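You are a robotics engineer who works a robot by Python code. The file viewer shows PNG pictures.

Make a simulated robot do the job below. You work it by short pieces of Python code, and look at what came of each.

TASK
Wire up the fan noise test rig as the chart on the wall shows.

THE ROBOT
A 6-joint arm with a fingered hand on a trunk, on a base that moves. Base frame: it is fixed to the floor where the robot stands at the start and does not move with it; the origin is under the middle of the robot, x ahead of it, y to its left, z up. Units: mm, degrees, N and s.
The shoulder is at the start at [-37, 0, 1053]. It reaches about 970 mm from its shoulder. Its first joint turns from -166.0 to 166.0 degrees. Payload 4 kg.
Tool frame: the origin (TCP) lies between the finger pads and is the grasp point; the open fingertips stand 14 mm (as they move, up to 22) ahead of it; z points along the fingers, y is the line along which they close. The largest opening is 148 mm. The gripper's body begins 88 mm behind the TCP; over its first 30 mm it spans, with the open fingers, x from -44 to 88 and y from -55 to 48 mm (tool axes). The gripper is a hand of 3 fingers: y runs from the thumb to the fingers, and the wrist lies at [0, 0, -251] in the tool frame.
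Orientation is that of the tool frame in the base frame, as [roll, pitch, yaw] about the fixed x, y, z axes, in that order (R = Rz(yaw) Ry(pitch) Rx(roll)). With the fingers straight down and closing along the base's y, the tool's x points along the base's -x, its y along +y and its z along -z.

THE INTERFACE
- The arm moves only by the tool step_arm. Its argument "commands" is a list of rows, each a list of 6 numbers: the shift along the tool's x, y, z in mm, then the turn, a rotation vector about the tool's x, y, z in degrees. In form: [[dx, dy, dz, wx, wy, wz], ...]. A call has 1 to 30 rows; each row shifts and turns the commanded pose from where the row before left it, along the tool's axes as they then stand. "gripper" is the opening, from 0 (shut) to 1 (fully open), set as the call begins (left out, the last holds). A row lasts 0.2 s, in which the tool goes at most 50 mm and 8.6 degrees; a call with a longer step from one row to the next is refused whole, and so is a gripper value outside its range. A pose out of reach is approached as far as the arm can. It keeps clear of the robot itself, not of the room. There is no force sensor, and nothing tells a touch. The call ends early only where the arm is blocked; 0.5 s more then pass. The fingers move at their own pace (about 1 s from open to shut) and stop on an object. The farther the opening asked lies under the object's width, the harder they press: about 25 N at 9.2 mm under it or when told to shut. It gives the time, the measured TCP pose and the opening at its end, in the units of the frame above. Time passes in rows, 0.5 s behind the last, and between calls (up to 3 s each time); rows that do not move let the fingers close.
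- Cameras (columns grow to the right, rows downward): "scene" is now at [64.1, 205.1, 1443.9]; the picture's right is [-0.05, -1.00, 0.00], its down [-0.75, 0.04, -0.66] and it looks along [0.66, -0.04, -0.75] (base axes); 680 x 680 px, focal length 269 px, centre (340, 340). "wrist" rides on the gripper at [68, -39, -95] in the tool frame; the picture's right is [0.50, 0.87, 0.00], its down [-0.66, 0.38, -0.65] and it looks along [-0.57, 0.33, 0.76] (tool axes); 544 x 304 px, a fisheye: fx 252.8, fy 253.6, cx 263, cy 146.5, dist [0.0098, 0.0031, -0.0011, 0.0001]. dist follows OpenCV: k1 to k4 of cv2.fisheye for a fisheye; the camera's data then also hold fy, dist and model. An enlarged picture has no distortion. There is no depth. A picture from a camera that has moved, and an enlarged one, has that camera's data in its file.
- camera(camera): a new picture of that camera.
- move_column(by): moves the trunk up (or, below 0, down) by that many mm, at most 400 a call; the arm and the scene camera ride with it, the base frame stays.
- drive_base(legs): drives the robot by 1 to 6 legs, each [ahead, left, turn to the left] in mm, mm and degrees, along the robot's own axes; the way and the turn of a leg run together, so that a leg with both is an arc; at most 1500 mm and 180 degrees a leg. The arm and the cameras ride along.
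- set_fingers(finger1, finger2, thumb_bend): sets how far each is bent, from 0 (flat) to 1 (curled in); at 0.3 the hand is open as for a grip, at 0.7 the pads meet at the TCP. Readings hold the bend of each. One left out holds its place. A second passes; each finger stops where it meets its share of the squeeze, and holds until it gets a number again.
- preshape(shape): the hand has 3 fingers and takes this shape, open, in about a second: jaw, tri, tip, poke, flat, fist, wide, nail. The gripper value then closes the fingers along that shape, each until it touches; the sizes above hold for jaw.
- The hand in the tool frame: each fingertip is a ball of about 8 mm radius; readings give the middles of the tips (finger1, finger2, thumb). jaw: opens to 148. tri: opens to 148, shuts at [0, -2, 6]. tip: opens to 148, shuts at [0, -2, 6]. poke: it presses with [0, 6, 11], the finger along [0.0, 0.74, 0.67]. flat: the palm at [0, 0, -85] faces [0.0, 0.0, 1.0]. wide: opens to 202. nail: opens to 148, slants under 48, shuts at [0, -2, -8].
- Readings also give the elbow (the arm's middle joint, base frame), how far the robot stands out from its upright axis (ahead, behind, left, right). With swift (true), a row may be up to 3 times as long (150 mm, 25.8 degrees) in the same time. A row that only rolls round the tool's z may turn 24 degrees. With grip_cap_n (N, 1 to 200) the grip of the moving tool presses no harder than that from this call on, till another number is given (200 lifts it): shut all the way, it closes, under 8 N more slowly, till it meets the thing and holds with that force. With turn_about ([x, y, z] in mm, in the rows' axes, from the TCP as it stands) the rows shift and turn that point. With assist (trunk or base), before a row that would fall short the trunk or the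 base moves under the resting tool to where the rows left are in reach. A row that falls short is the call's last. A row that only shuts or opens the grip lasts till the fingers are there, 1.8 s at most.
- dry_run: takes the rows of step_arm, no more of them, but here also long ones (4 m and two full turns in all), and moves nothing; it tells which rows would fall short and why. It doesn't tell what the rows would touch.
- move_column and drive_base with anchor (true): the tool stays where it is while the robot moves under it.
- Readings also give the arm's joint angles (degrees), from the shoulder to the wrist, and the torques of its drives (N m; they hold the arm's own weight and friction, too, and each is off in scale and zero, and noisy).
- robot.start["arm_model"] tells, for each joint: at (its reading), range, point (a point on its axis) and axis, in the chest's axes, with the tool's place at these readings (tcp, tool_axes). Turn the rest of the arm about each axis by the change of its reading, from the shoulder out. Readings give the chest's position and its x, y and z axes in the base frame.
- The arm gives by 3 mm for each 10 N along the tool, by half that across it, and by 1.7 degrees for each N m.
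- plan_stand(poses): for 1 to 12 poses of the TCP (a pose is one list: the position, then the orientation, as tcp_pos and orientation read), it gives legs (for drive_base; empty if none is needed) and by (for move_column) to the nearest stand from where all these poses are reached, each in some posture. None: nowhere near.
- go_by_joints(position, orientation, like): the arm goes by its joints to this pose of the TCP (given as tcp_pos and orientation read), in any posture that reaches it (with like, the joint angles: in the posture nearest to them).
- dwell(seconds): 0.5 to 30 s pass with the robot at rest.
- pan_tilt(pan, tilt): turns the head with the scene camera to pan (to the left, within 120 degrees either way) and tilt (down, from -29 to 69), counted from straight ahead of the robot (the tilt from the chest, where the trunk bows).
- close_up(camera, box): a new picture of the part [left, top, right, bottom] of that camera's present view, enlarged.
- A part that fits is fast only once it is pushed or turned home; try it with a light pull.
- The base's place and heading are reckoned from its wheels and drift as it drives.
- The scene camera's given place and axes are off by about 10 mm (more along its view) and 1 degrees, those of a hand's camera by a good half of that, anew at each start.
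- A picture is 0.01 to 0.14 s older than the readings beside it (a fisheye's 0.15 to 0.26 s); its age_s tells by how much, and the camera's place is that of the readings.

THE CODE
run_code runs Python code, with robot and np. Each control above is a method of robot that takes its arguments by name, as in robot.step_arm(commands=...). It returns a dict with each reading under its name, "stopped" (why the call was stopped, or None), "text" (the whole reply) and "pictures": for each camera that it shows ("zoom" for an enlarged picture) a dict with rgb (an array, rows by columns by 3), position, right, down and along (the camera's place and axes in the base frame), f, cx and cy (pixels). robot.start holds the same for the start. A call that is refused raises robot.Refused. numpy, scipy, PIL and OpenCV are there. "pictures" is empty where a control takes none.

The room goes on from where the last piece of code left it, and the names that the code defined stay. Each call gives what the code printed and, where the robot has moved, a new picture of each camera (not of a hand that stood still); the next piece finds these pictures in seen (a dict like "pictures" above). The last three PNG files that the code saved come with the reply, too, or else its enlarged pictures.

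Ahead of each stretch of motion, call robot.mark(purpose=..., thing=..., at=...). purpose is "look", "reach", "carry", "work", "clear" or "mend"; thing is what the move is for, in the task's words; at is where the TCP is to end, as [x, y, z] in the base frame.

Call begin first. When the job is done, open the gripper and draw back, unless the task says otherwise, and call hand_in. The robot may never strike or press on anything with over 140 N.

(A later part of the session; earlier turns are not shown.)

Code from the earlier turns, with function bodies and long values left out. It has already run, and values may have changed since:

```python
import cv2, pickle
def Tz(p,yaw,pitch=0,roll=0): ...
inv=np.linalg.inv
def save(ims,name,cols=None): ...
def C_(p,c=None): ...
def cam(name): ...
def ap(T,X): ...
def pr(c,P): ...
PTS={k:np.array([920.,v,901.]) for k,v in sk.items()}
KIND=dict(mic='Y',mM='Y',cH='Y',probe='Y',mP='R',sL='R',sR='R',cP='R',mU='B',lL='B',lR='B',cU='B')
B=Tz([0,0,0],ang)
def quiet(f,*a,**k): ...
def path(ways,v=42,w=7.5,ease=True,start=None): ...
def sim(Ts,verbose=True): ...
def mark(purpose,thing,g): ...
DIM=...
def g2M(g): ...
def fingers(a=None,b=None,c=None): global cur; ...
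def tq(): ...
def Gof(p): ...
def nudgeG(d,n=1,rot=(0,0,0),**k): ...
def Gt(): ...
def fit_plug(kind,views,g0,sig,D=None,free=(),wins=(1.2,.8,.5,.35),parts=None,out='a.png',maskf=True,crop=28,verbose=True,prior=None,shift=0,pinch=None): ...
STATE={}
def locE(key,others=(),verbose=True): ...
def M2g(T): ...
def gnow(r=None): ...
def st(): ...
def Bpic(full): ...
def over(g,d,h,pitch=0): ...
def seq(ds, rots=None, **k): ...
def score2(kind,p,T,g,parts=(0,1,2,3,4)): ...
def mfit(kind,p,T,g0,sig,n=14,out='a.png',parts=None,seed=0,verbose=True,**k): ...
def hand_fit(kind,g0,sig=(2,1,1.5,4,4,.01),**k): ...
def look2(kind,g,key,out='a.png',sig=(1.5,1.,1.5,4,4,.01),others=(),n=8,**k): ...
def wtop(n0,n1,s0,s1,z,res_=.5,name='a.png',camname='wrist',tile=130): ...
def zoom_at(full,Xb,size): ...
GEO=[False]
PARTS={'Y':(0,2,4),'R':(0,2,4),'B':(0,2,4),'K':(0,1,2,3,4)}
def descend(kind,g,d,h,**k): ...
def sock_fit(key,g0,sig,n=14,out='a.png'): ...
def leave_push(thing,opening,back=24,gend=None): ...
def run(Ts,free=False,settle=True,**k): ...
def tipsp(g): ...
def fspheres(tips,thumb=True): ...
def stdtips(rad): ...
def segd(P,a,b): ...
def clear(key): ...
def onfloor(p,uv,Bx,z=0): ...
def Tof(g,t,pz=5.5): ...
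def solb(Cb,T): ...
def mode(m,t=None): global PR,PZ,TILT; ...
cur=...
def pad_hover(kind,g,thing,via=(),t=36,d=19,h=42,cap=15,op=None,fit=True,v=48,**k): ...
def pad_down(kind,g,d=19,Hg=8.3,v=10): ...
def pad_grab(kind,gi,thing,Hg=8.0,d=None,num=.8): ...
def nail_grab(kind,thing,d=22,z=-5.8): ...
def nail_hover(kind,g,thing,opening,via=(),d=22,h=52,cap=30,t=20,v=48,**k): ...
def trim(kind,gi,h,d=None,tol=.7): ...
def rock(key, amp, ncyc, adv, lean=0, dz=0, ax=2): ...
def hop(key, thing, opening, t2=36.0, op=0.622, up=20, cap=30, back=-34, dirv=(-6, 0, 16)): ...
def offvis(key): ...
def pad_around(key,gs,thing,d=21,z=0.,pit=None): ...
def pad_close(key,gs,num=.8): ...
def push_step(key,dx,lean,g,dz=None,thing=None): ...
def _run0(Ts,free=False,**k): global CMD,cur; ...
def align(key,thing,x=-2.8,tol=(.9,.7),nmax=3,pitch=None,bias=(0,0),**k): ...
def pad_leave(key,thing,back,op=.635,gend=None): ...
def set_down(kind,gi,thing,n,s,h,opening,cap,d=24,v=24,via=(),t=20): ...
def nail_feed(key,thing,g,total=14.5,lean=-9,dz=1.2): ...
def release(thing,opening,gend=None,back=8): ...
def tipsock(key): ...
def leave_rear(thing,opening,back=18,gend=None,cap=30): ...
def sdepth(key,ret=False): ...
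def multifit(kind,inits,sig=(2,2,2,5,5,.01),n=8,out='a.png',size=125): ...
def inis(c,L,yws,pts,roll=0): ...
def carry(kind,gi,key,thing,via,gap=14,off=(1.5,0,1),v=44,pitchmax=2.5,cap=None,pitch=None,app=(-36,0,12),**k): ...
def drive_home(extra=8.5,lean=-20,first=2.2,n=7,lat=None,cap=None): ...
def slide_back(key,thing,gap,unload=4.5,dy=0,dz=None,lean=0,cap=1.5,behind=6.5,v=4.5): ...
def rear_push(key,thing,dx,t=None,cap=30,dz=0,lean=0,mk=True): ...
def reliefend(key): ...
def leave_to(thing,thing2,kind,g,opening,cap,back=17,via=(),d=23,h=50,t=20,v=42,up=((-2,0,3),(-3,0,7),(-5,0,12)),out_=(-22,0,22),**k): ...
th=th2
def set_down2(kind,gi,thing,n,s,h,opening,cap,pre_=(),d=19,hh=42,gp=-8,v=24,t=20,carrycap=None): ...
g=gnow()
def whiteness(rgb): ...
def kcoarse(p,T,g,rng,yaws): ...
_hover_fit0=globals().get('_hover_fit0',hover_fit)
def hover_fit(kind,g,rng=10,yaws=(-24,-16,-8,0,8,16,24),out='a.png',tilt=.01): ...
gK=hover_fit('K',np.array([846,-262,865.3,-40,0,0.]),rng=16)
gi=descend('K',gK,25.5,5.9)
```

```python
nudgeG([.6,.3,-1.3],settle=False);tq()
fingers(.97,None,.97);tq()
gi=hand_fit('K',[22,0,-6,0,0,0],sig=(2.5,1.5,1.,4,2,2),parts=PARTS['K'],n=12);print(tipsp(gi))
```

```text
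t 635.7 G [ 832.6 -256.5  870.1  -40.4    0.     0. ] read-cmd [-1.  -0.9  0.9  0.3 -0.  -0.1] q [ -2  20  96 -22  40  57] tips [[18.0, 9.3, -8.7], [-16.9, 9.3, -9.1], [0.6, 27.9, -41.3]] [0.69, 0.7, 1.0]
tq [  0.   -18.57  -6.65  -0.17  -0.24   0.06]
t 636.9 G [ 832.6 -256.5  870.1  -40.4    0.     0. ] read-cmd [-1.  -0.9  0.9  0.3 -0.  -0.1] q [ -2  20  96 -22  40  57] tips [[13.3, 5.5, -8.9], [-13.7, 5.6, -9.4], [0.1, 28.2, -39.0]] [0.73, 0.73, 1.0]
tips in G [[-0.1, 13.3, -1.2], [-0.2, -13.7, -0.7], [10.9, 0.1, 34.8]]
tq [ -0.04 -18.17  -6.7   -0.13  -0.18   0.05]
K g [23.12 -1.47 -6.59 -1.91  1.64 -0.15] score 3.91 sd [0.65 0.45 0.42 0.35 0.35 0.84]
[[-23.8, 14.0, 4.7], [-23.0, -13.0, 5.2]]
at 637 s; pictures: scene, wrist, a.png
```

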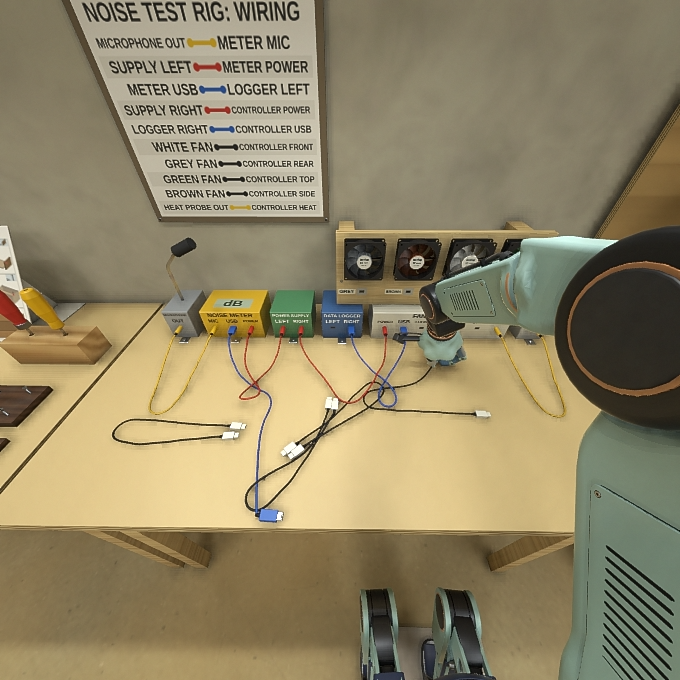

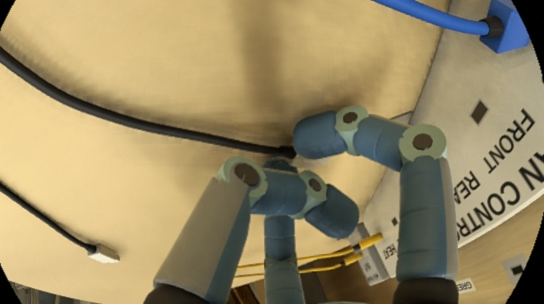

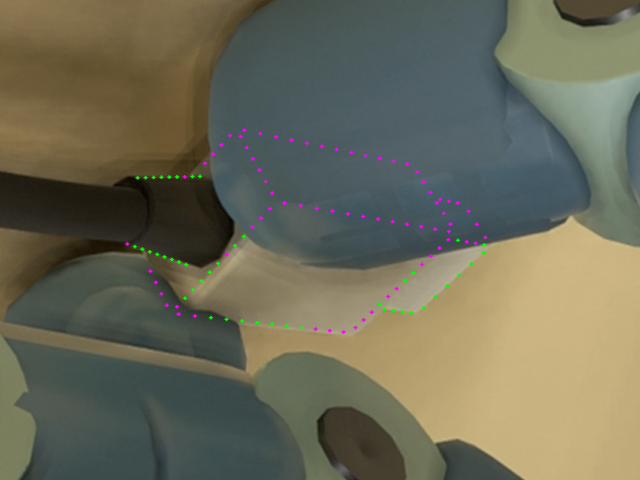

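```python
g=gnow();gi=carry('K',gi*[1,1,1,1,0,0],'cF',th,via=[g+[0,0,5,0,0,0],g+[6,4,20,6,0,0]],gap=6,off=(1.2,-.3,0),pitchmax=0,app=(-16,-3,1),v=30);print(tipsp(gi));clear('cF')
```

```text
sim ok True n 8 end [ 1. 21. 86.  2. 41. -5.  0.] min [ -2.  17.  86. -22.  38.  -5.   0.] max [ 2. 21. 95.  3. 41. 57.  0.] min|J6| 38.0 maxstep [ 1.  2.  4.  5.  2. 11.]
t 639.3 G [ 881.2 -226.1  908.4    1.9   -0.    -0. ] read-cmd [-0.6 -0.6 -0.1  0.   0.  -0.1] q [ 1 21 86  2 41 -5] tips [[12.1, 5.9, -10.1], [-11.8, 4.9, -10.7], [0.1, 28.2, -39.0]] [0.73, 0.73, 1.0]
tq [  0.39 -19.81  -7.3    0.13  -0.41   0.06]
camfix [] + 27 [ 1.08  1.34 -0.23 -0.03  0.17 -0.03] sd [0.17 0.17 0.37] res [0.3 0.9] out 0
K g [23.1  -2.53 -6.51 -4.7   3.29 -2.73] score 5.04 sd [0.69 0.48 0.44 0.39 0.42 0.83]
tip-socket [-6.22 -1.72  1.03] plug ypr [-2.9  3.4 -3. ] G [-37.5   0.5   8.1] vis-cmd [ 1.2 -0.3  1.5] pinch in plug [-24.3   0.5   5.3]
[[-24.7, 12.4, 5.8], [-23.9, -11.5, 4.9]]
face clearance 17.9 34 [-28.9   0.9  43.1]
at 639 s; pictures: scene, wrist, a.png
```

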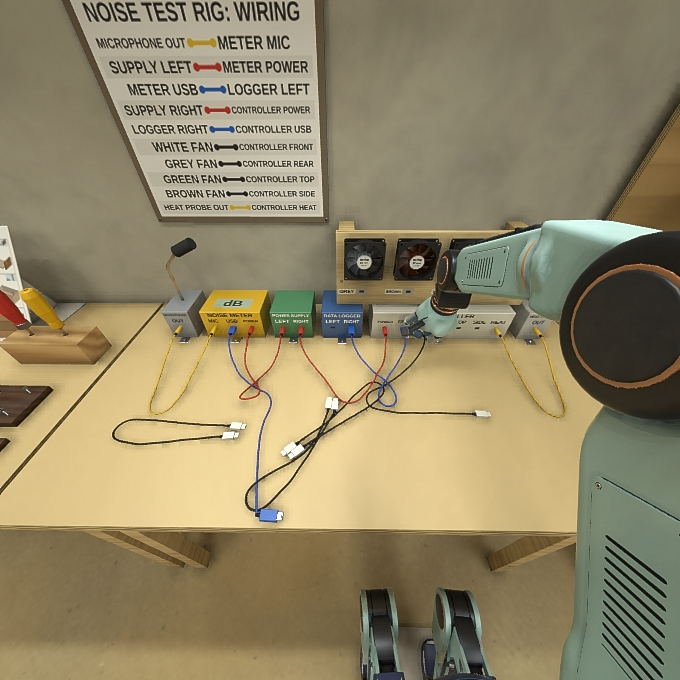

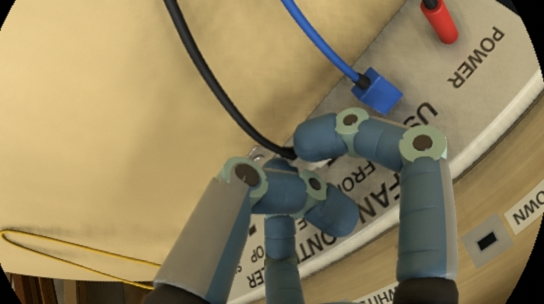

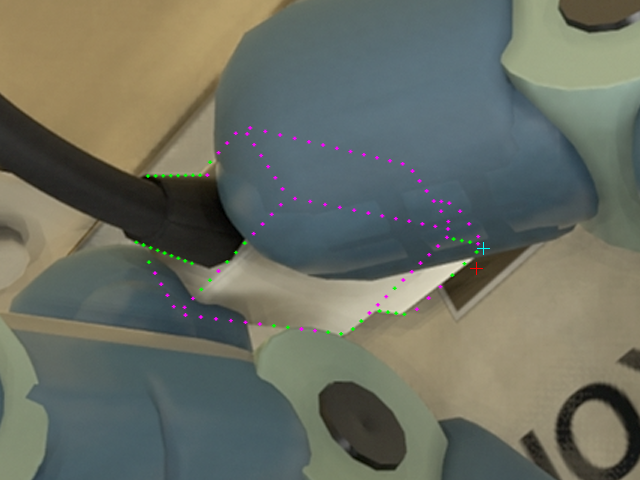

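```python
gi=align('cF',th,x=-2.2,tol=(.9,.7),nmax=2);print(tipsp(gi));clear('cF')
```

```text
move [ 3.96 -0.22 -0.96]
t 640.0 G [ 885.2 -226.3  907.5    4.8   -0.2    2.9] read-cmd [-0.1  0.3  0.5  0.3 -0.3 -0. ] q [  3  22  85  10  41 -14] tips [[12.1, 5.9, -10.1], [-12.1, 4.0, -10.9], [0.1, 28.2, -39.0]] [0.73, 0.73, 1.0]
camfix [] + 30 [ 3.61  0.32 -0.29 -0.11  0.41 -0.31] sd [0.18 0.18 0.47] res [0.4 2. ] out 0
K g [22.82 -2.89 -6.27 -6.63  3.73 -2.2 ] score 5.33 sd [0.56 0.39 0.36 0.32 0.36 0.87]
tip-socket [-1.81 -1.1  -0.01] plug ypr [-1.8  3.8  0.5] G [-33.   -0.1   6.8] vis-cmd [ 1.8 -0.7  1.2] pinch in plug [-24.5  -0.1   4.8]
move [-0.4   0.1   0.01]
t 640.8 G [ 884.8 -226.2  907.5    6.6   -0.2    2.9] read-cmd [ 0.4  0.1 -0.   0.1 -0.1 -0. ] q [  4  22  85  10  42 -16] tips [[12.1, 5.9, -10.1], [-12.1, 4.0, -10.9], [0.1, 28.2, -39.0]] [0.73, 0.73, 1.0]
camfix [] + 24 [ 1.41  2.07  0.5  -0.03  0.15 -0.05] sd [0.16 0.21 0.39] res [0.3 1. ] out 0
K g [22.37 -2.64 -5.96 -7.1   4.15 -1.73] score 5.17 sd [0.57 0.4  0.37 0.33 0.37 0.79]
tip-socket [-2.64  0.68 -0.17] plug ypr [-0.2  4.3  1.1] G [-33.3   0.5   6.5] vis-cmd [ 1.9 -0.2  0.9] pinch in plug [-24.1  -0.4   4.3]
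tq [  0.6  -19.12  -7.59   0.17  -0.25   0.06]
[[-24.5, 11.7, 4.6], [-23.6, -12.6, 4.1]]
face clearance 10.8 19 [-21.8 -49.   43.7]
at 641 s; pictures: scene, wrist, a.png
```

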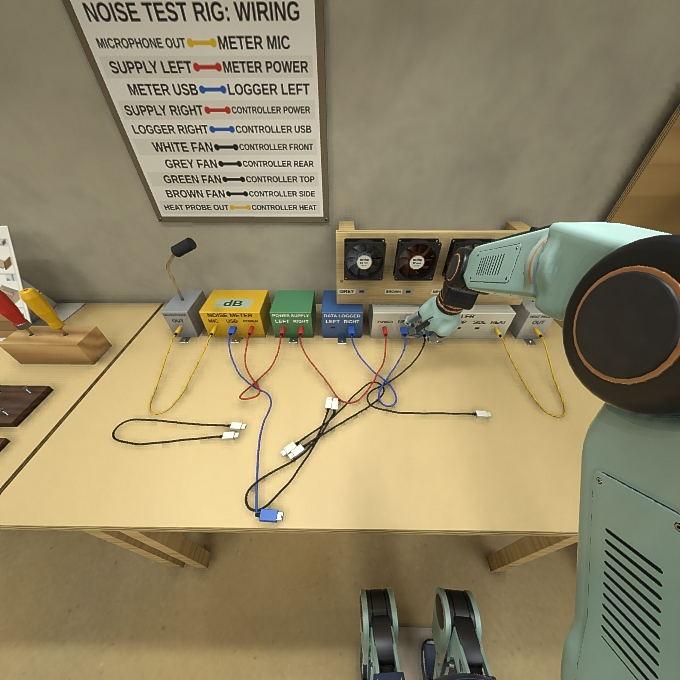

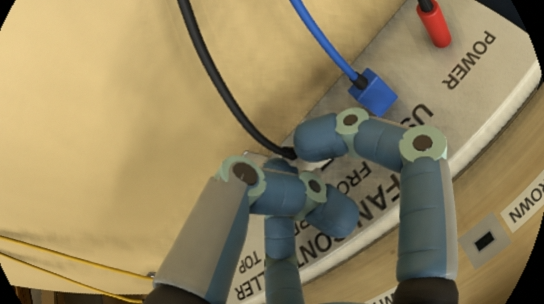

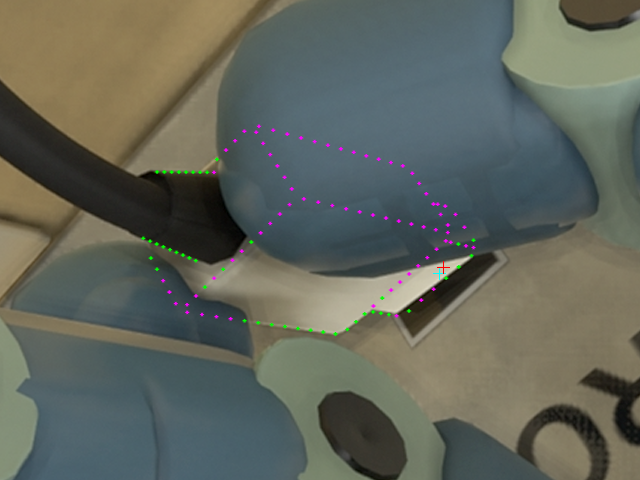

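```python
mark('work',th,gnow()+[24,0,-2,0,-12,0])
seq([[1.,-.4,-1.1],[1.,0,-1.0],[2.2,0,0],[2.2,0,0],[2.2,0,0],[2.2,0,0]],[(0,-2,0)]*2+[(0,0,0)]*4);tq()
gi=look2('K',gi+[-3,0,0,0,0,0],'cF',sig=(2.5,1,1.5,3,4,2.5),n=14,parts=PARTS['K']);print(tipsp(gi));clear('cF')
```

```text
t 642.4 G [ 895.6 -226.6  905.4    6.6   -4.1    2.5] read-cmd [-2.   2.5  0.7  0.1 -0.  -0.1] q [  3  22  87  12  36 -18] tips [[12.0, 4.8, -11.6], [-12.0, 1.0, -13.0], [0.1, 28.2, -39.0]] [0.73, 0.75, 1.0]
tq [  1.93 -19.49  -8.8    0.09  -1.59   0.05]
camfix [] + 24 [ 2.46  0.32  1.16  0.04  0.17 -0.01] sd [0.14 0.21 0.36] res [0.4 2.2] out 0
K g [20.9  -2.01 -5.3  -8.28  1.41 -1.21] score 4.52 sd [0.72 0.51 0.47 0.4  0.48 0.91]
tip-socket [4.34 2.04 0.57] plug ypr [-1.5 -2.2  1.7] G [-25.1   1.6   4.2] vis-cmd [-0.7  1.3  0.7] pinch in plug [-24.8  -1.7   5.8]
[[-24.5, 10.5, 6.0], [-25.1, -13.8, 5.5]]
face clearance 8.0 34 [-19.    0.8  39.7]
at 642 s; pictures: scene, wrist, a.png
```

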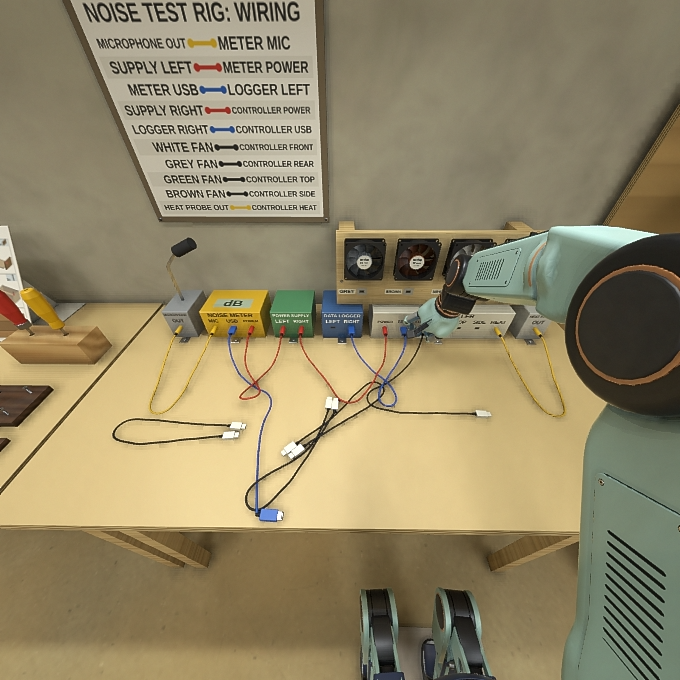

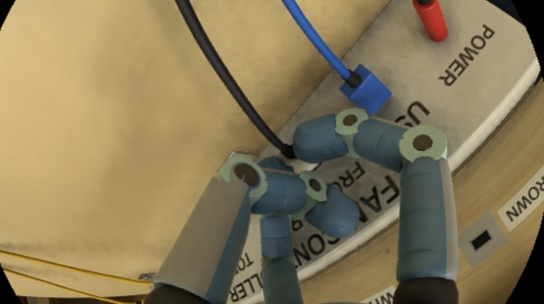

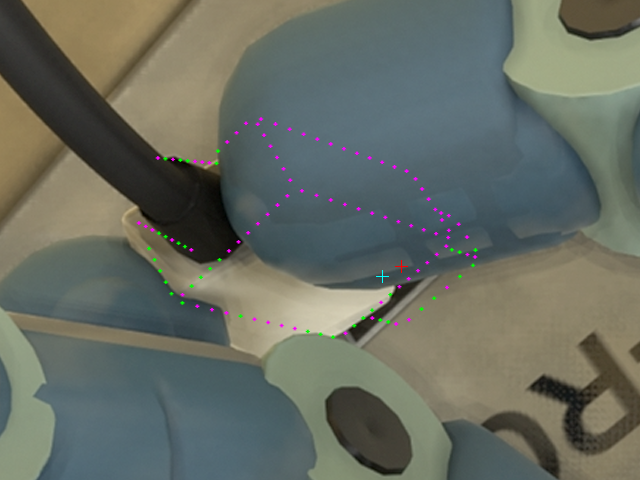

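```python
def mouthfit(key,out='a.png',deps=np.arange(0,8.3,1.),yaws=range(-18,19,3),pits=range(-27,13,3),rolls=(-5,0,5),nb=10,sc=True):
    kind=KIND[key];full,E,fd=locE(key,verbose=False);T=B@inv(E)@Tz(PTS[key],0);p=zoom_at(full,ap(T,[-16,0,-2]),115);Lp=DIM[kind]['Lp'];parts=PARTS[kind];cand=[]
    for dp in deps:
        for yw in yaws:
            for pt in pits:
                for ro in rolls:
                    g=np.array([0,0,0,yw,pt,ro],float);u=g2M(g)[:3,0];g[:3]=-u*(Lp-dp)+[0,-u[1]*dp*.5,-u[2]*dp*.5];cand.append((score2(kind,p,T,g,parts),g))
    cand.sort(key=lambda a:-a[0]);R_=[]
    for _,g in cand[:nb]:
        g1,D,ims=fit_plug(kind,[(p,T)],g,(1.2,.5,.5,2,2,2.5),out=None,wins=(.8,.5,.35,.3),parts=parts,verbose=False);R_.append((score2(kind,p,T,g1,parts),g1,ims[0]))
    R_.sort(key=lambda a:-a[0]);GB=E@inv(B)@Gof(full);tips=ap(GB@inv(Gt()),np.array(cur['fingertips']))[:2]-PTS[key]
    for s_,g,_ in R_[:3]:print(round(s_,1),'nose',ap(g2M(g),[Lp,0,0]).round(1),'ypr',g[3:].round(1),'tips in plug',ap(inv(g2M(g)),tips).round(1).tolist())
    s_,g,im=R_[0];M=Tz(PTS[key],0)@g2M(g);gi=M2g(inv(GB)@M);print('G',(GB[:3,3]-PTS[key]).round(1),'tips',tips.round(1).tolist())
    STATE.update(g=gi,gs=g,tip=ap(g2M(g),[Lp-DIM[kind].get('c',0),0,0]),GB=GB,M=M,ang=g[3:],key=key,q=ap(inv(g2M(g)),tips.mean(0)),tips=tips)
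    ims=[im]
    if sc:
        q=zoom_at(cam('scene'),ap(B,PTS[key]+[-16,0,0]),34);ims.append(cv2.resize(q['rgb'],(480,480)))
    save(ims,out);return gi
import time;t0=time.time();gi=mouthfit('cF');print(time.time()-t0)
```

```text
4.6 nose [ 5.9 -0.2  0.1] ypr [-4.  -3.1  6. ] tips in plug [[-26.6, 11.7, 6.2], [-26.1, -12.6, 7.5]]
4.4 nose [ 3.8  0.2 -0.3] ypr [-5.8  0.6 -4.9] tips in plug [[-25.1, 9.2, 6.4], [-23.8, -14.9, 3.1]]
4.4 nose [ 4.9 -0.2  0.1] ypr [-5.7 -0.1  5.8] tips in plug [[-26.1, 10.5, 4.6], [-24.9, -13.8, 5.8]]
G [-25.1   1.6   4.2] tips [[-28.3, 13.2, 5.6], [-29.5, -11.1, 4.4]]
79.03789520263672
at 642 s; pictures: a.png
```

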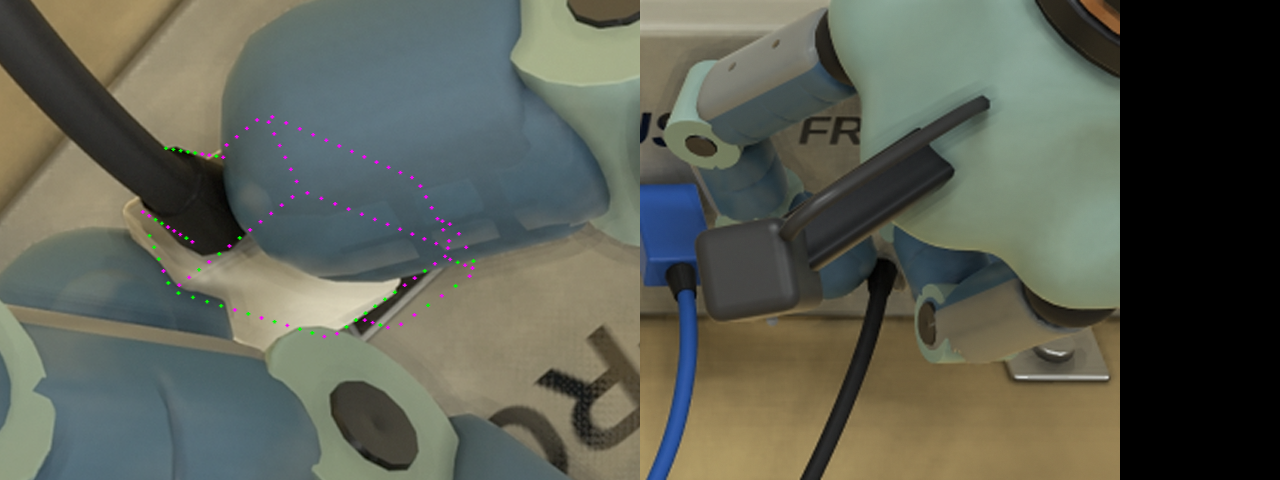

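```python
full=cam('wrist');p=zoom_at(full,ap(B,PTS['cF']+[-16,0,0]),80);im=(255*(p['rgb']/255.)**.75).astype('u1');save(cv2.resize(im,(900,900),interpolation=cv2.INTER_CUBIC),'a.png')
q=zoom_at(cam('scene'),ap(B,PTS['cF']+[-30,0,0]),20);save((255*(q['rgb']/255.)**.6).astype('u1'),'b.png')
```

```text
at 642 s; pictures: a.png, b.png
```

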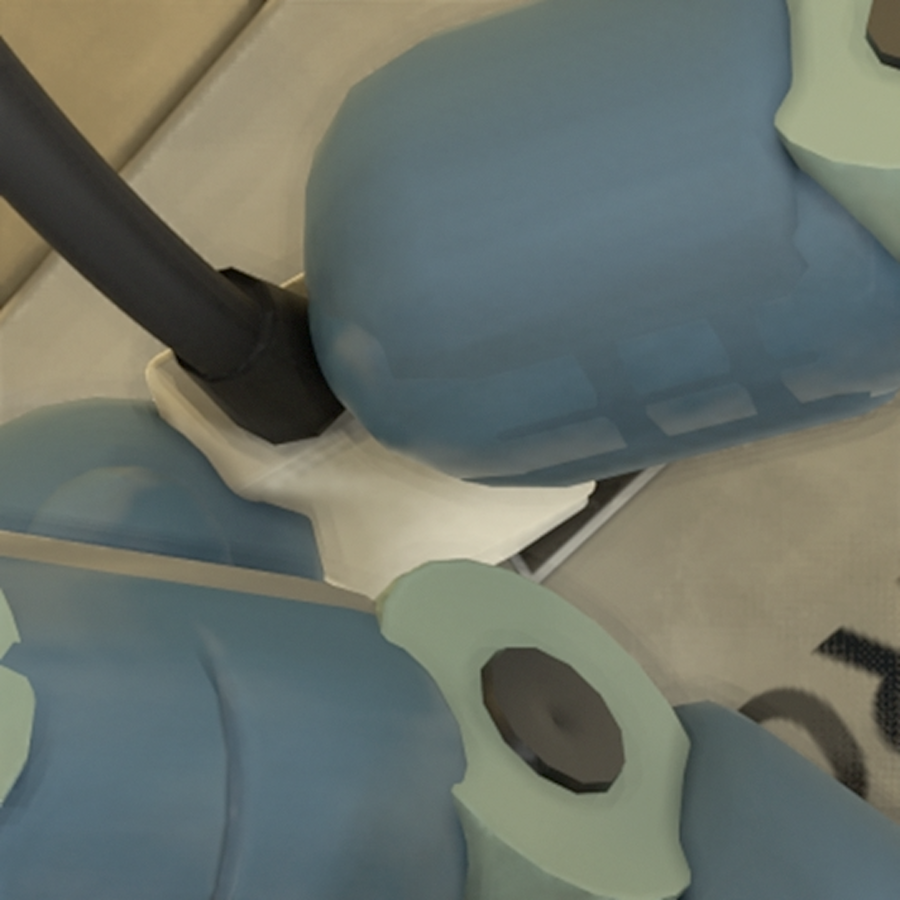

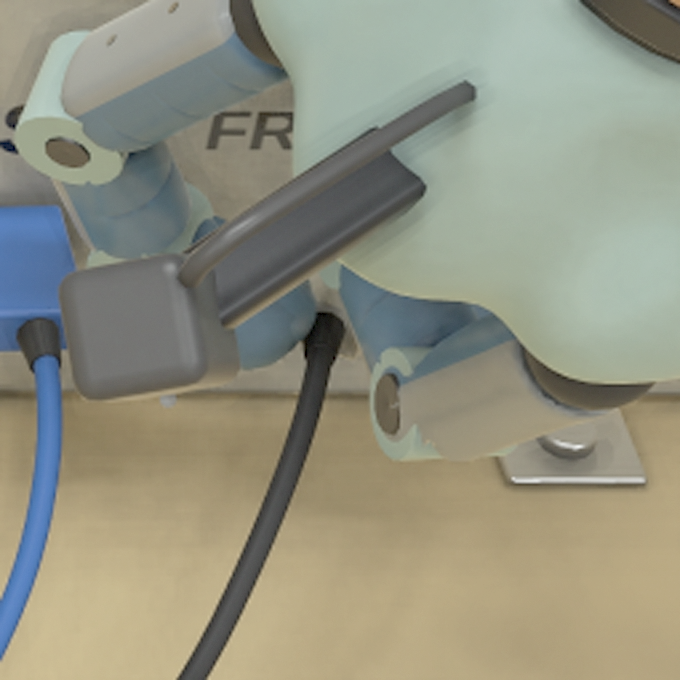

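```python
ini=[]
for yw in(-18,-24,-30):
    for pt in(-4,3):
        M=g2M([0,0,0,yw,pt,0]);ini.append([*(np.array([-2.5,0,-5.3])+M[:3,0]*24),yw,pt,-1])
gi=multifit('K',ini,sig=(2,1.5,1.5,4,4,3),n=6)
M=STATE['GB']@g2M(gi);print('nose',ap(M,[8.2,0,0])-PTS['cF'],M2g(M)[3:])
```

```text
5.11 [ 20.7  -7.1  -7.6 -18.9   6.    4.8] [[-28.1, 11.3, 4.9], [-24.1, -12.6, 7.3]]
4.96 [ 20.4  -9.6  -8.2 -23.6   6.2   3.6] [[-29.7, 11.3, 5.4], [-23.8, -12.3, 7.5]]
4.78 [ 20.5  -9.6  -6.3 -23.6   2.1   1.6] [[-29.2, 11.1, 6.0], [-23.3, -12.5, 6.9]]
4.68 [ 20.   -8.3  -5.6 -22.    2.3   0.7] [[-28.0, 10.7, 5.5], [-22.7, -13.0, 6.0]]
nose [ 4.68 -4.41 -2.68] [-11.89   2.96   8.31]
at 642 s; pictures: a.png
```

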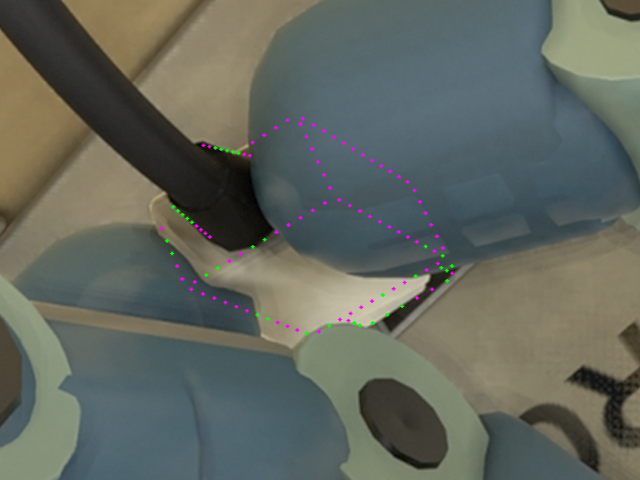

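```python
from scipy.optimize import least_squares
def edgefit(p,T,items,g0,scale,sig=(5,5,3,15,15,10)):
    c=C_(p)
    def f(g):
        M=T@g2M(g);r=[]
        for uv,a,b in items:
            uv=np.array(uv,float)*scale;A=pr(c,ap(M,a))
            if b is None:r+=list((A-uv)/3)
            else:
                d=pr(c,ap(M,b))-A;r.append((d[0]*(uv-A)[1]-d[1]*(uv-A)[0])/np.linalg.norm(d)/1.5)
        return np.r_[r,(g-g0)/sig]
    s=least_squares(f,np.array(g0,float));return s.x,s.fun
def drawK(p,M,im,k,col=(255,0,255)):
    D=DIM['K'];c=C_(p)
    for x0,x1,w,h in((-D['L'],0,D['W']/2,D['H']/2),(0,D['Lp'],D['Wp']/2,D['Hp']/2)):
        V=np.array([[x,y,z] for x in(x0,x1) for y in(-w,w) for z in(-h,h)]);u=pr(c,ap(M,V))*k
        for i in range(8):
            for j in range(i):
                if bin(i^j).count('1')==1:cv2.line(im,tuple(int(v) for v in u[i]),tuple(int(v) for v in u[j]),col,1,cv2.LINE_AA)
    return im
G=Gof(full);D=DIM['K'];L,w,h=D['L'],D['W']/2-.15,D['H']/2-.15;sc=p['rgb'].shape[0]/900
base=[((165,350),[-L,-w,-h],[-L,w,-h]),((300,276),[-L,-w,-h],[-L,w,-h]),((150,385),[-L,-w,-h],[-L,-w,h]),((212,462),[-L,-w,-h],[-L,-w,h]),((268,480),[-L,-w,h],[-L,w,h]),((350,427),[-L,-w,h],[-L,w,h]),((222,322),[-L-7.6,0,0],None),((326,579),[-L,-w,h],[0,-w,h])]
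ims=[]
for hyp in([8.2,2.5],[0,h]):
    it=base+[(uv,[hyp[0],-5,hyp[1]],[hyp[0],5,hyp[1]]) for uv in((505,562),(585,511))]
    g,r=edgefit(p,G,it,[20,-9,-5.5,-25,0,0],sc);M=STATE['GB']@g2M(g);print(g.round(1),np.abs(r).max().round(1),'nose',(ap(M,[8.2,0,0])-PTS['cF']).round(1),M2g(M)[3:].round(1),tipsp(g))
    ims.append(drawK(p,G@g2M(g),cv2.resize(im,(700,700)),700/p['rgb'].shape[0]))
save(ims,'a.png')
```

```text
[ 14.6  -4.9  -4.  -26.7   8.5  -1. ] 6.3 nose [-2.2 -4.1  0.1] [-19.4   5.9   2.9] [[-22.6, 7.7, 1.9], [-15.5, -15.5, 2.6]]
[ 12.7  -2.1  -0.9 -24.5   5.6   0.4] 6.7 nose [-4.5 -1.5  3.7] [-17.4   2.9   4.2] [[-19.0, 6.9, 0.1], [-12.8, -16.6, 0.8]]
at 642 s; pictures: a.png
```

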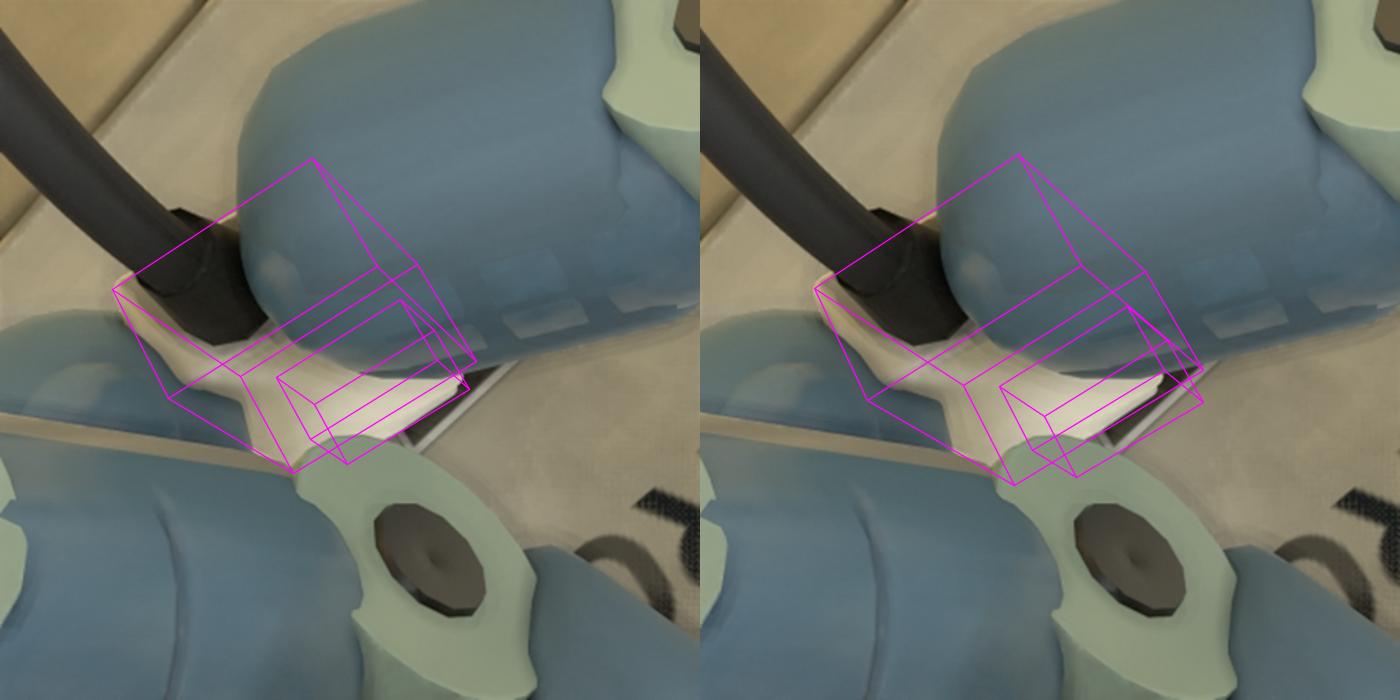

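```python
gi=np.array([18,-9,-5.5,-26,4,0.]);g=gnow();gK=set_down2('K',gi,th,848,-262,-38,.135,22,pre_=[g+[-18,-3,0,0,0,0]],gp=-1,d=28,hh=46,t=20)
```

```text
sim ok True n 5 end [  2.  17. 101.  -6.  30.  15.   0.] min [  2.  16.  87.  -6.  30. -19.   0.] max [  4.  22. 101.  13.  37.  15.   0.] min|J6| 30.0 maxstep [ 1.  3.  5.  8.  2. 14.]
t 644.0 G [ 832.2 -249.4  869.6  -12.    -1.    -0. ] read-cmd [-0.  -0.8 -0.6  0.4  0.   0.2] q [  2  17 101  -5  30  14] tips [[6.2, 6.9, -13.7], [-6.4, 2.7, -15.1], [0.1, 28.2, -39.0]] [0.76, 0.77, 1.0]
tq [  0.51 -17.34  -6.7    0.02  -0.42   0.01]
t 645.7 G [ 826.2 -244.8  911.   -38.    -0.     0.1] read-cmd [ 0.8 -0.2 -0.3  0.1 -0.1  0.2] q [ -3  16  95 -20  43  53] tips [[15.2, 8.9, -7.5], [-15.0, 9.2, -7.5], [0.0, -18.8, -8.2]] [0.7, 0.7, 0.57]
t 646.9 G [ 826.2 -244.8  911.   -38.    -0.     0.1] read-cmd [ 0.8 -0.3 -0.4  0.2 -0.1  0.2] q [ -3  16  95 -20  43  53] tips [[15.2, 8.9, -7.5], [-15.0, 9.2, -7.5], [0.6, 25.0, -35.7]] [0.7, 0.7, 0.96]
tips in G [[3.6, 15.2, -1.4], [3.9, -15.0, -1.3], [9.1, 0.6, 30.6]]
K [ 858.5 -278.9  865.3  -57.5    0.     0. ] score 1.5 table by vision 861.3
at 647 s; pictures: scene, wrist, a.png
```

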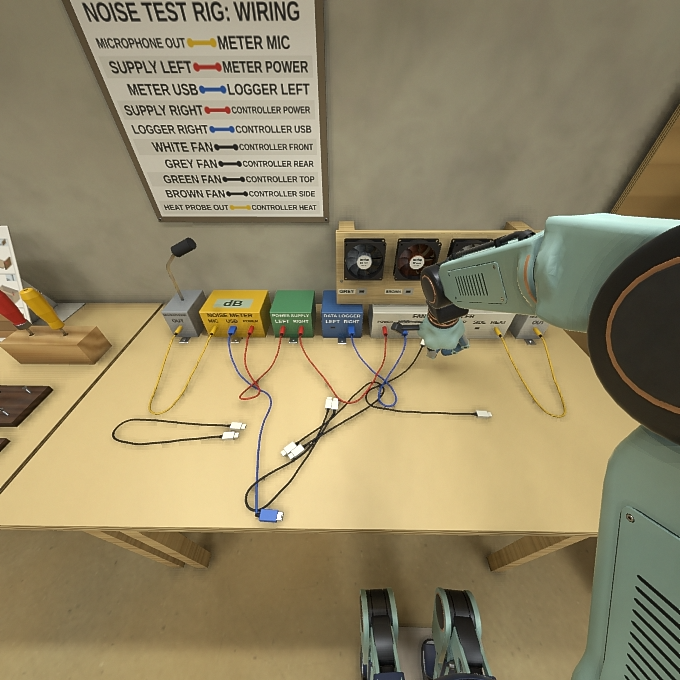

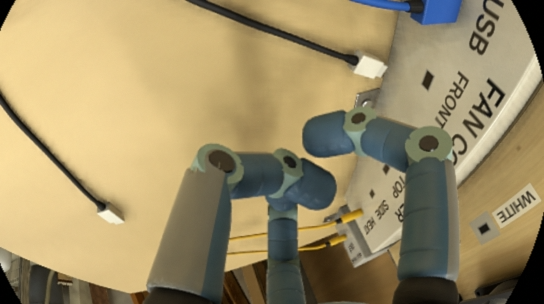

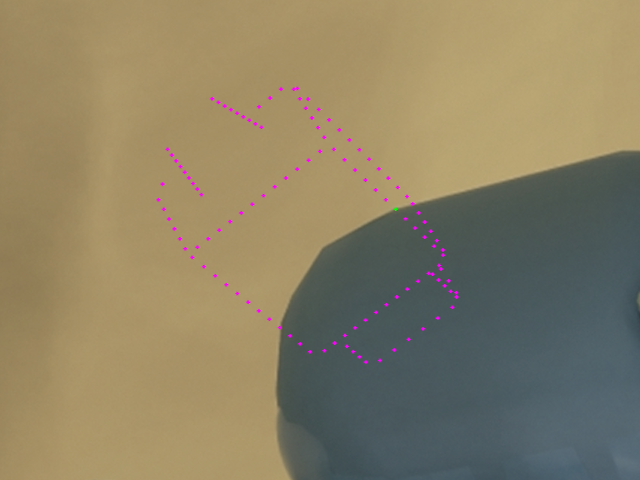

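```python
wtop(800,930,-300,-160,867,res_=.2,name='b.png')
gK=hover_fit('K',np.array([908,-236,865.3,-35,0,0.]),rng=14)
```

```text
px->n=930-0.2*y, s=-160-0.2*x
K [ 907.9 -240.8  864.3  -27.9    0.     0. ] score 9.0 table by vision 860.4
at 647 s; pictures: b.png, a.png
```

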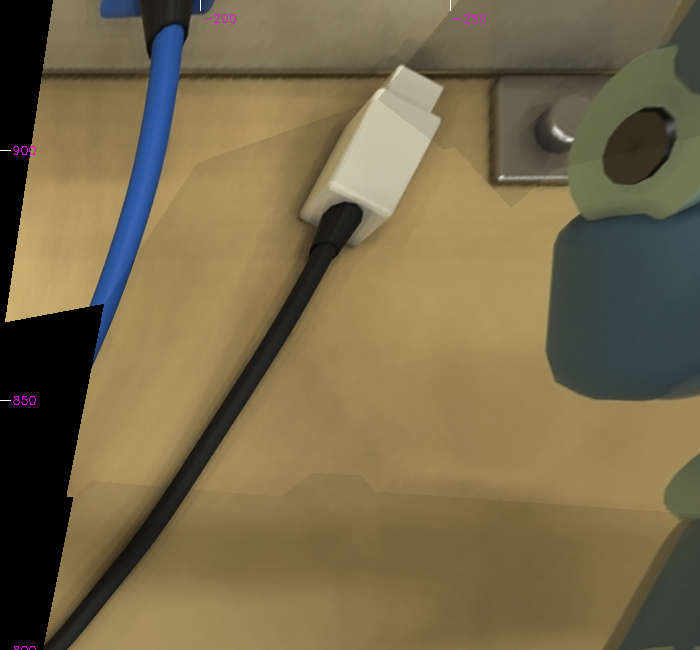

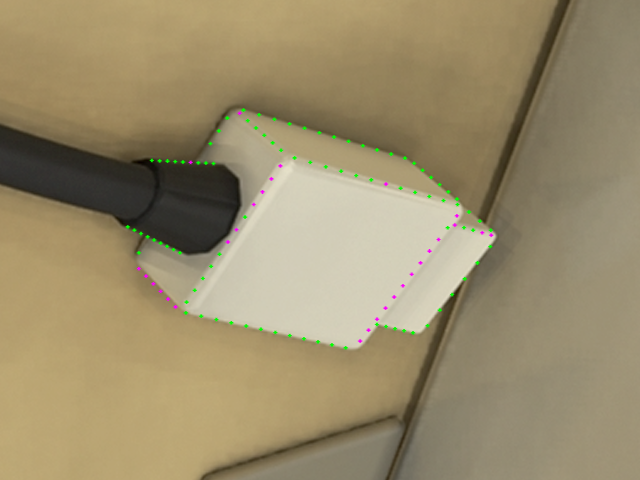

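```python
ws=[[832,-207,893,-15,0,0],[833,-200,872.3,-15,0,0]]
Ts=path(ws,v=14,w=8);Ts+=path([[826,-222,872.2,-10,0,0],[812,-268,872.2,0,0,0]],start=ws[-1],v=15,w=8)[1:]
ws2=[[812,-266,880,0,0,0],[826,-250,905,2,0,0],[838,-243,912,4,0,0]];Ts+=path(ws2,start=[812,-268,872.2,0,0,0],v=18,w=8)[1:]
if sim(Ts)[0]:
    mark('mend',th,[812,-268,872,0,0,0]);run(Ts,free=True)
    wtop(760,930,-320,-160,867,res_=.25,name='b.png')
```

```text
sim ok True n 17 end [  4.  15.  96.   6.  37. -12.   0.] min [ -5.  14.  95. -20.  30. -12.   0.] max [  6.  18. 104.   7.  44.  53.   0.] min|J6| 30.0 maxstep [2. 1. 3. 4. 3. 9.]
t 650.8 G [ 838.  -243.3  911.9    4.     0.    -0. ] read-cmd [-0.1 -0.9 -0.4 -0.  -0.  -0.1] q [  4  15  96   6  37 -12] tips [[15.2, 8.9, -7.5], [-15.0, 9.2, -7.5], [-0.1, 28.7, -41.4]] [0.7, 0.7, 1.0]
px->n=930-0.25*y, s=-160-0.25*x
at 651 s; pictures: scene, wrist, b.png
```

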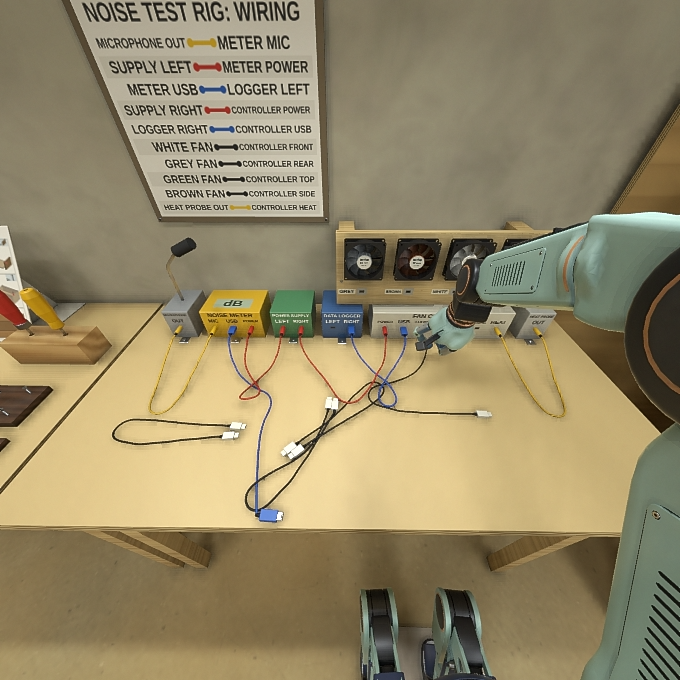

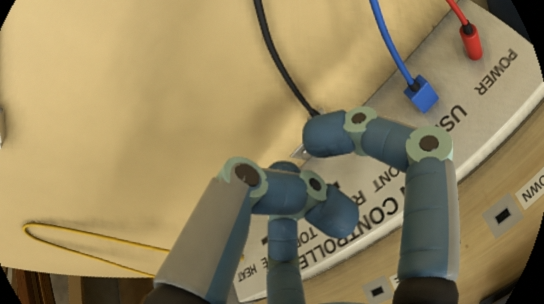

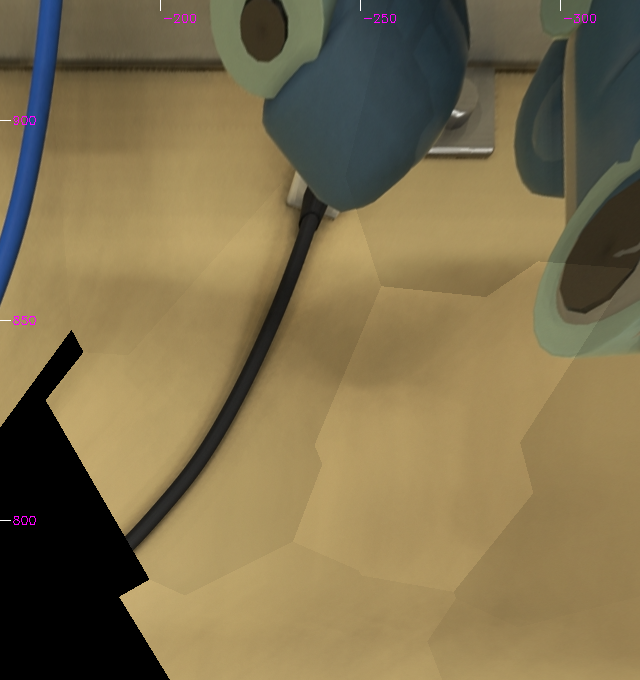

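```python
mark('reach',th,[875,-240,871,5,0,0]);run(path([[866,-241,915,5,0,0]],v=14),free=True)
gK=hover_fit('K',np.array([900,-244,865.3,-15,0,0.]),rng=10);wtop(820,930,-300,-160,867,res_=.2,name='b.png')
```

```text
t 652.5 G [ 866.1 -240.8  915.4    5.     0.    -0. ] read-cmd [ 0.3  0.6  1.3  0.   0.1 -0.1] q [  4  19  89   5  41 -12] tips [[15.2, 8.9, -7.5], [-15.0, 9.2, -7.5], [0.1, 28.2, -39.6]] [0.7, 0.7, 1.0]
K [ 906.  -248.4  863.8  -17.3    0.     0. ] score 7.4 table by vision 859.8
px->n=930-0.2*y, s=-160-0.2*x
at 652 s; pictures: scene, wrist, a.png, b.png
```

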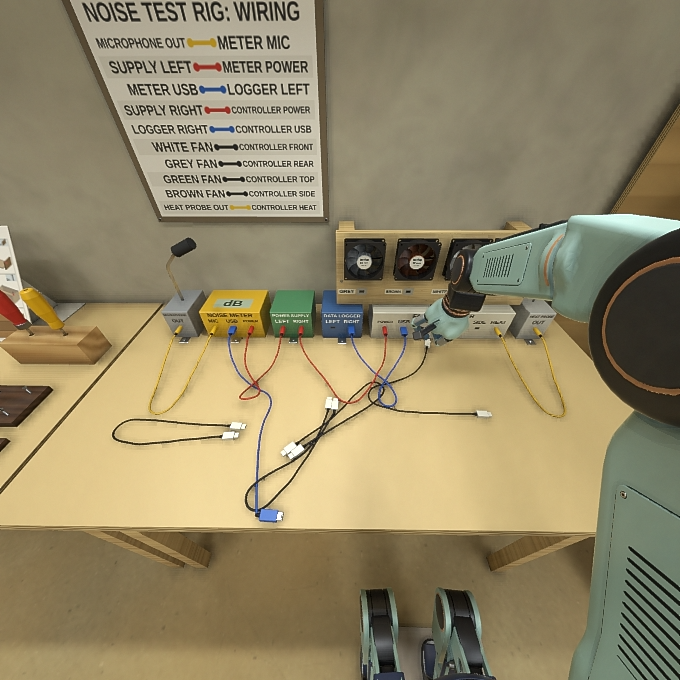

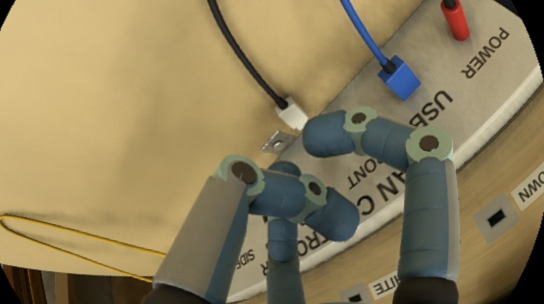

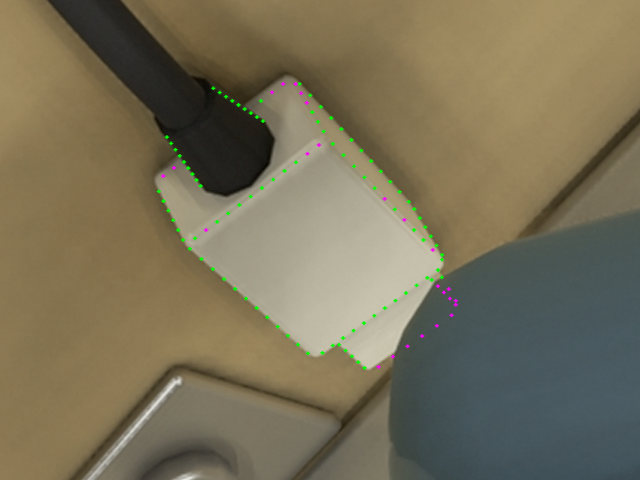

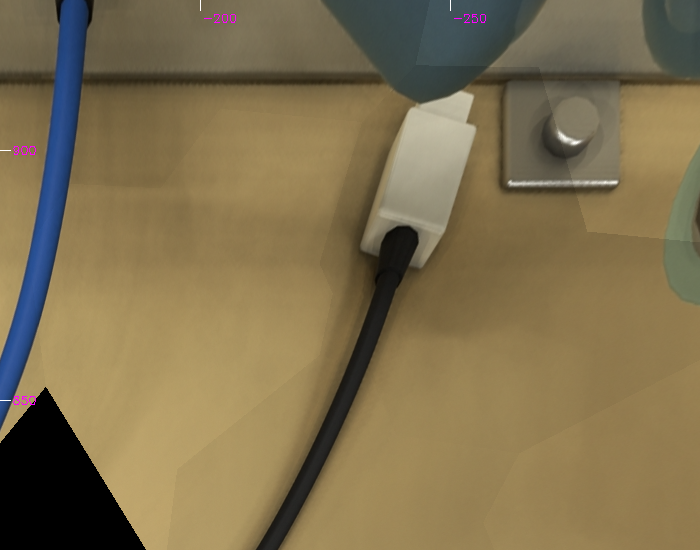

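```python
def hspheres(tips):
    S=list(fspheres(tips));
    for i in(0,1):
        er=np.array([.866*(1 if i==0 else -1),.5,0]);j=np.array(S[9+10*i][:3]);k=38*er+[0,0,j[2]-47]
        for a in np.linspace(.15,1,7):S.append((*(j+a*(k-j)),11.5))
    return np.array(S)
def boxes(seated=()):
    Bx={'ctrl':([920,-470,861],[1000,-95,951]),'board':([954.7,-490,951],[975,0,1160])}
    for k in('grey','brown','white','green'):Bx['fan_'+k]=([929.7,PTS[k][1]-46,1042],[955,PTS[k][1]+46,1134])
    for k in seated:
        D=DIM[KIND[k]];P=PTS[k];Bx[k]=(P+[-D['L'],-D['W']/2,-D['H']/2],P+[0,D['W']/2,D['H']/2]);Bx[k+'r']=(P+[-D['L']-7.5,-3,-3],P+[0,3,3])
    return Bx
def clearance(Ts,seated=(),tips=None,off=(0,0,0),verbose=True):
    S=hspheres(cur['fingertips'] if tips is None else tips);out={}
    for i,T in enumerate(Ts):
        P=ap(inv(B)@T,S[:,:3])+off
        for k,(lo,hi) in boxes(seated).items():
            d=np.linalg.norm(np.maximum(0,np.maximum(np.array(lo)-P,P-np.array(hi))),axis=1)-S[:,3];j=d.argmin()
            if d[j]<out.get(k,(25,))[0]:out[k]=(round(float(d[j]),1),i,int(j))
    if verbose:print(out)
    return out
mode('nail',22)
ws=[[870,-240,884,2,0,0],[870,-241.5,871.2,1,0,0],[874,-246.5,871,0,0,0],[877.5,-247,871,0,0,0]]
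Ts=path(ws,v=9,w=8);sim(Ts);clearance(Ts,['cU'],off=(2,0,0));print(offvis('cF'))
```

```text
sim ok True n 8 end [ 3. 22. 91.  4. 32. -6.  0.] min [  3.  19.  89.   4.  32. -12.   0.] max [ 4. 22. 93.  6. 41. -6.  0.] min|J6| 32.0 maxstep [0. 1. 1. 1. 2. 1.]
{'ctrl': (18.0, 8, 15), 'cU': (0.4, 8, 9), 'cUr': (0.7, 6, 9)}
[ 0.77 -0.26  1.12]
at 652 s; pictures: 3418_zoom.png, 3419_zoom.png, 3420_zoom.png
```

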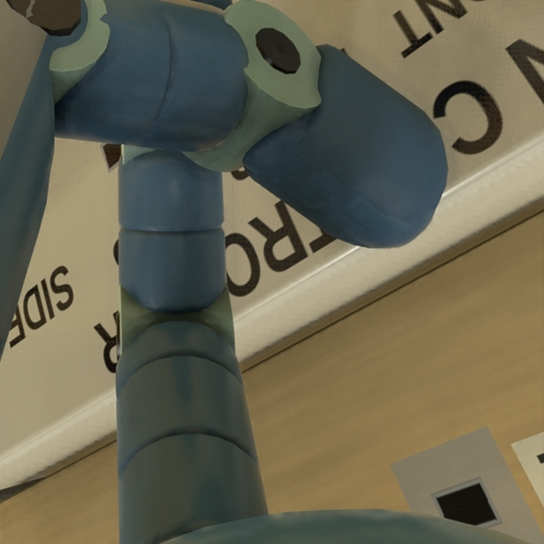

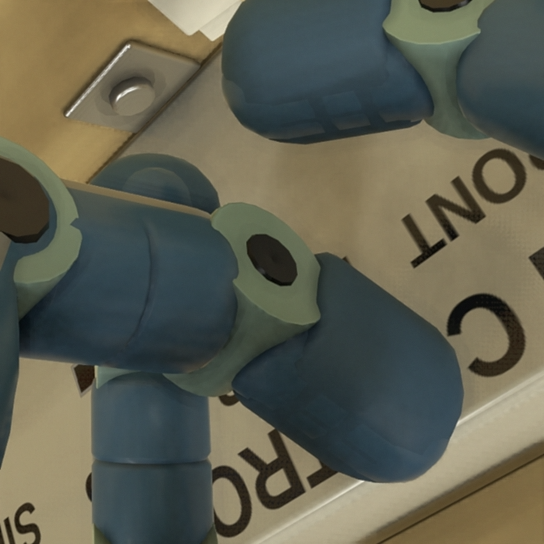

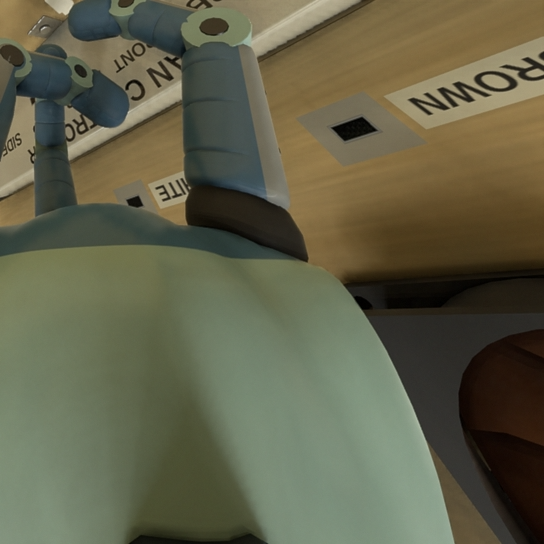

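```python
ws=[[869,-241,884,2,0,0],[869,-242,871.3,1,0,0],[872.5,-248,870.9,0,0,0],[876,-248,870.7,0,0,0]]
Ts=path(ws,v=9,w=8);run(Ts);tq()
gi=multifit('K',inis([2,3,-6],28,(-12,-6,0),(0,)),sig=(2.5,2.5,1.,4,.01,.01),n=8)
```

```text
t 654.8 G [ 876.  -248.   870.7   -0.    -0.     0. ] read-cmd [-0.8 -0.1 -0.4 -0.1  0.2  0.1] q [ 4 22 92  4 32 -7] tips [[15.2, 8.9, -7.5], [-15.0, 9.2, -7.5], [0.4, 28.3, -41.0]] [0.7, 0.7, 1.0]
tq [  0.15 -19.4   -6.78   0.12  -0.43   0.04]
5.26 [ 28.   -3.2  -3.4 -20.9   0.    0. ] [[-29.3, 8.5, 2.1], [-18.3, -19.6, 2.2]]
4.98 [26.7 -5.2 -3.8 -7.6  0.   0. ] [[-25.6, 17.2, 2.6], [-21.3, -12.7, 2.7]]
4.29 [30.8 -5.7 -5.2 -4.7  0.   0. ] [[-28.8, 18.6, 4.0], [-26.0, -11.5, 4.1]]
at 655 s; pictures: scene, wrist, a.png
```

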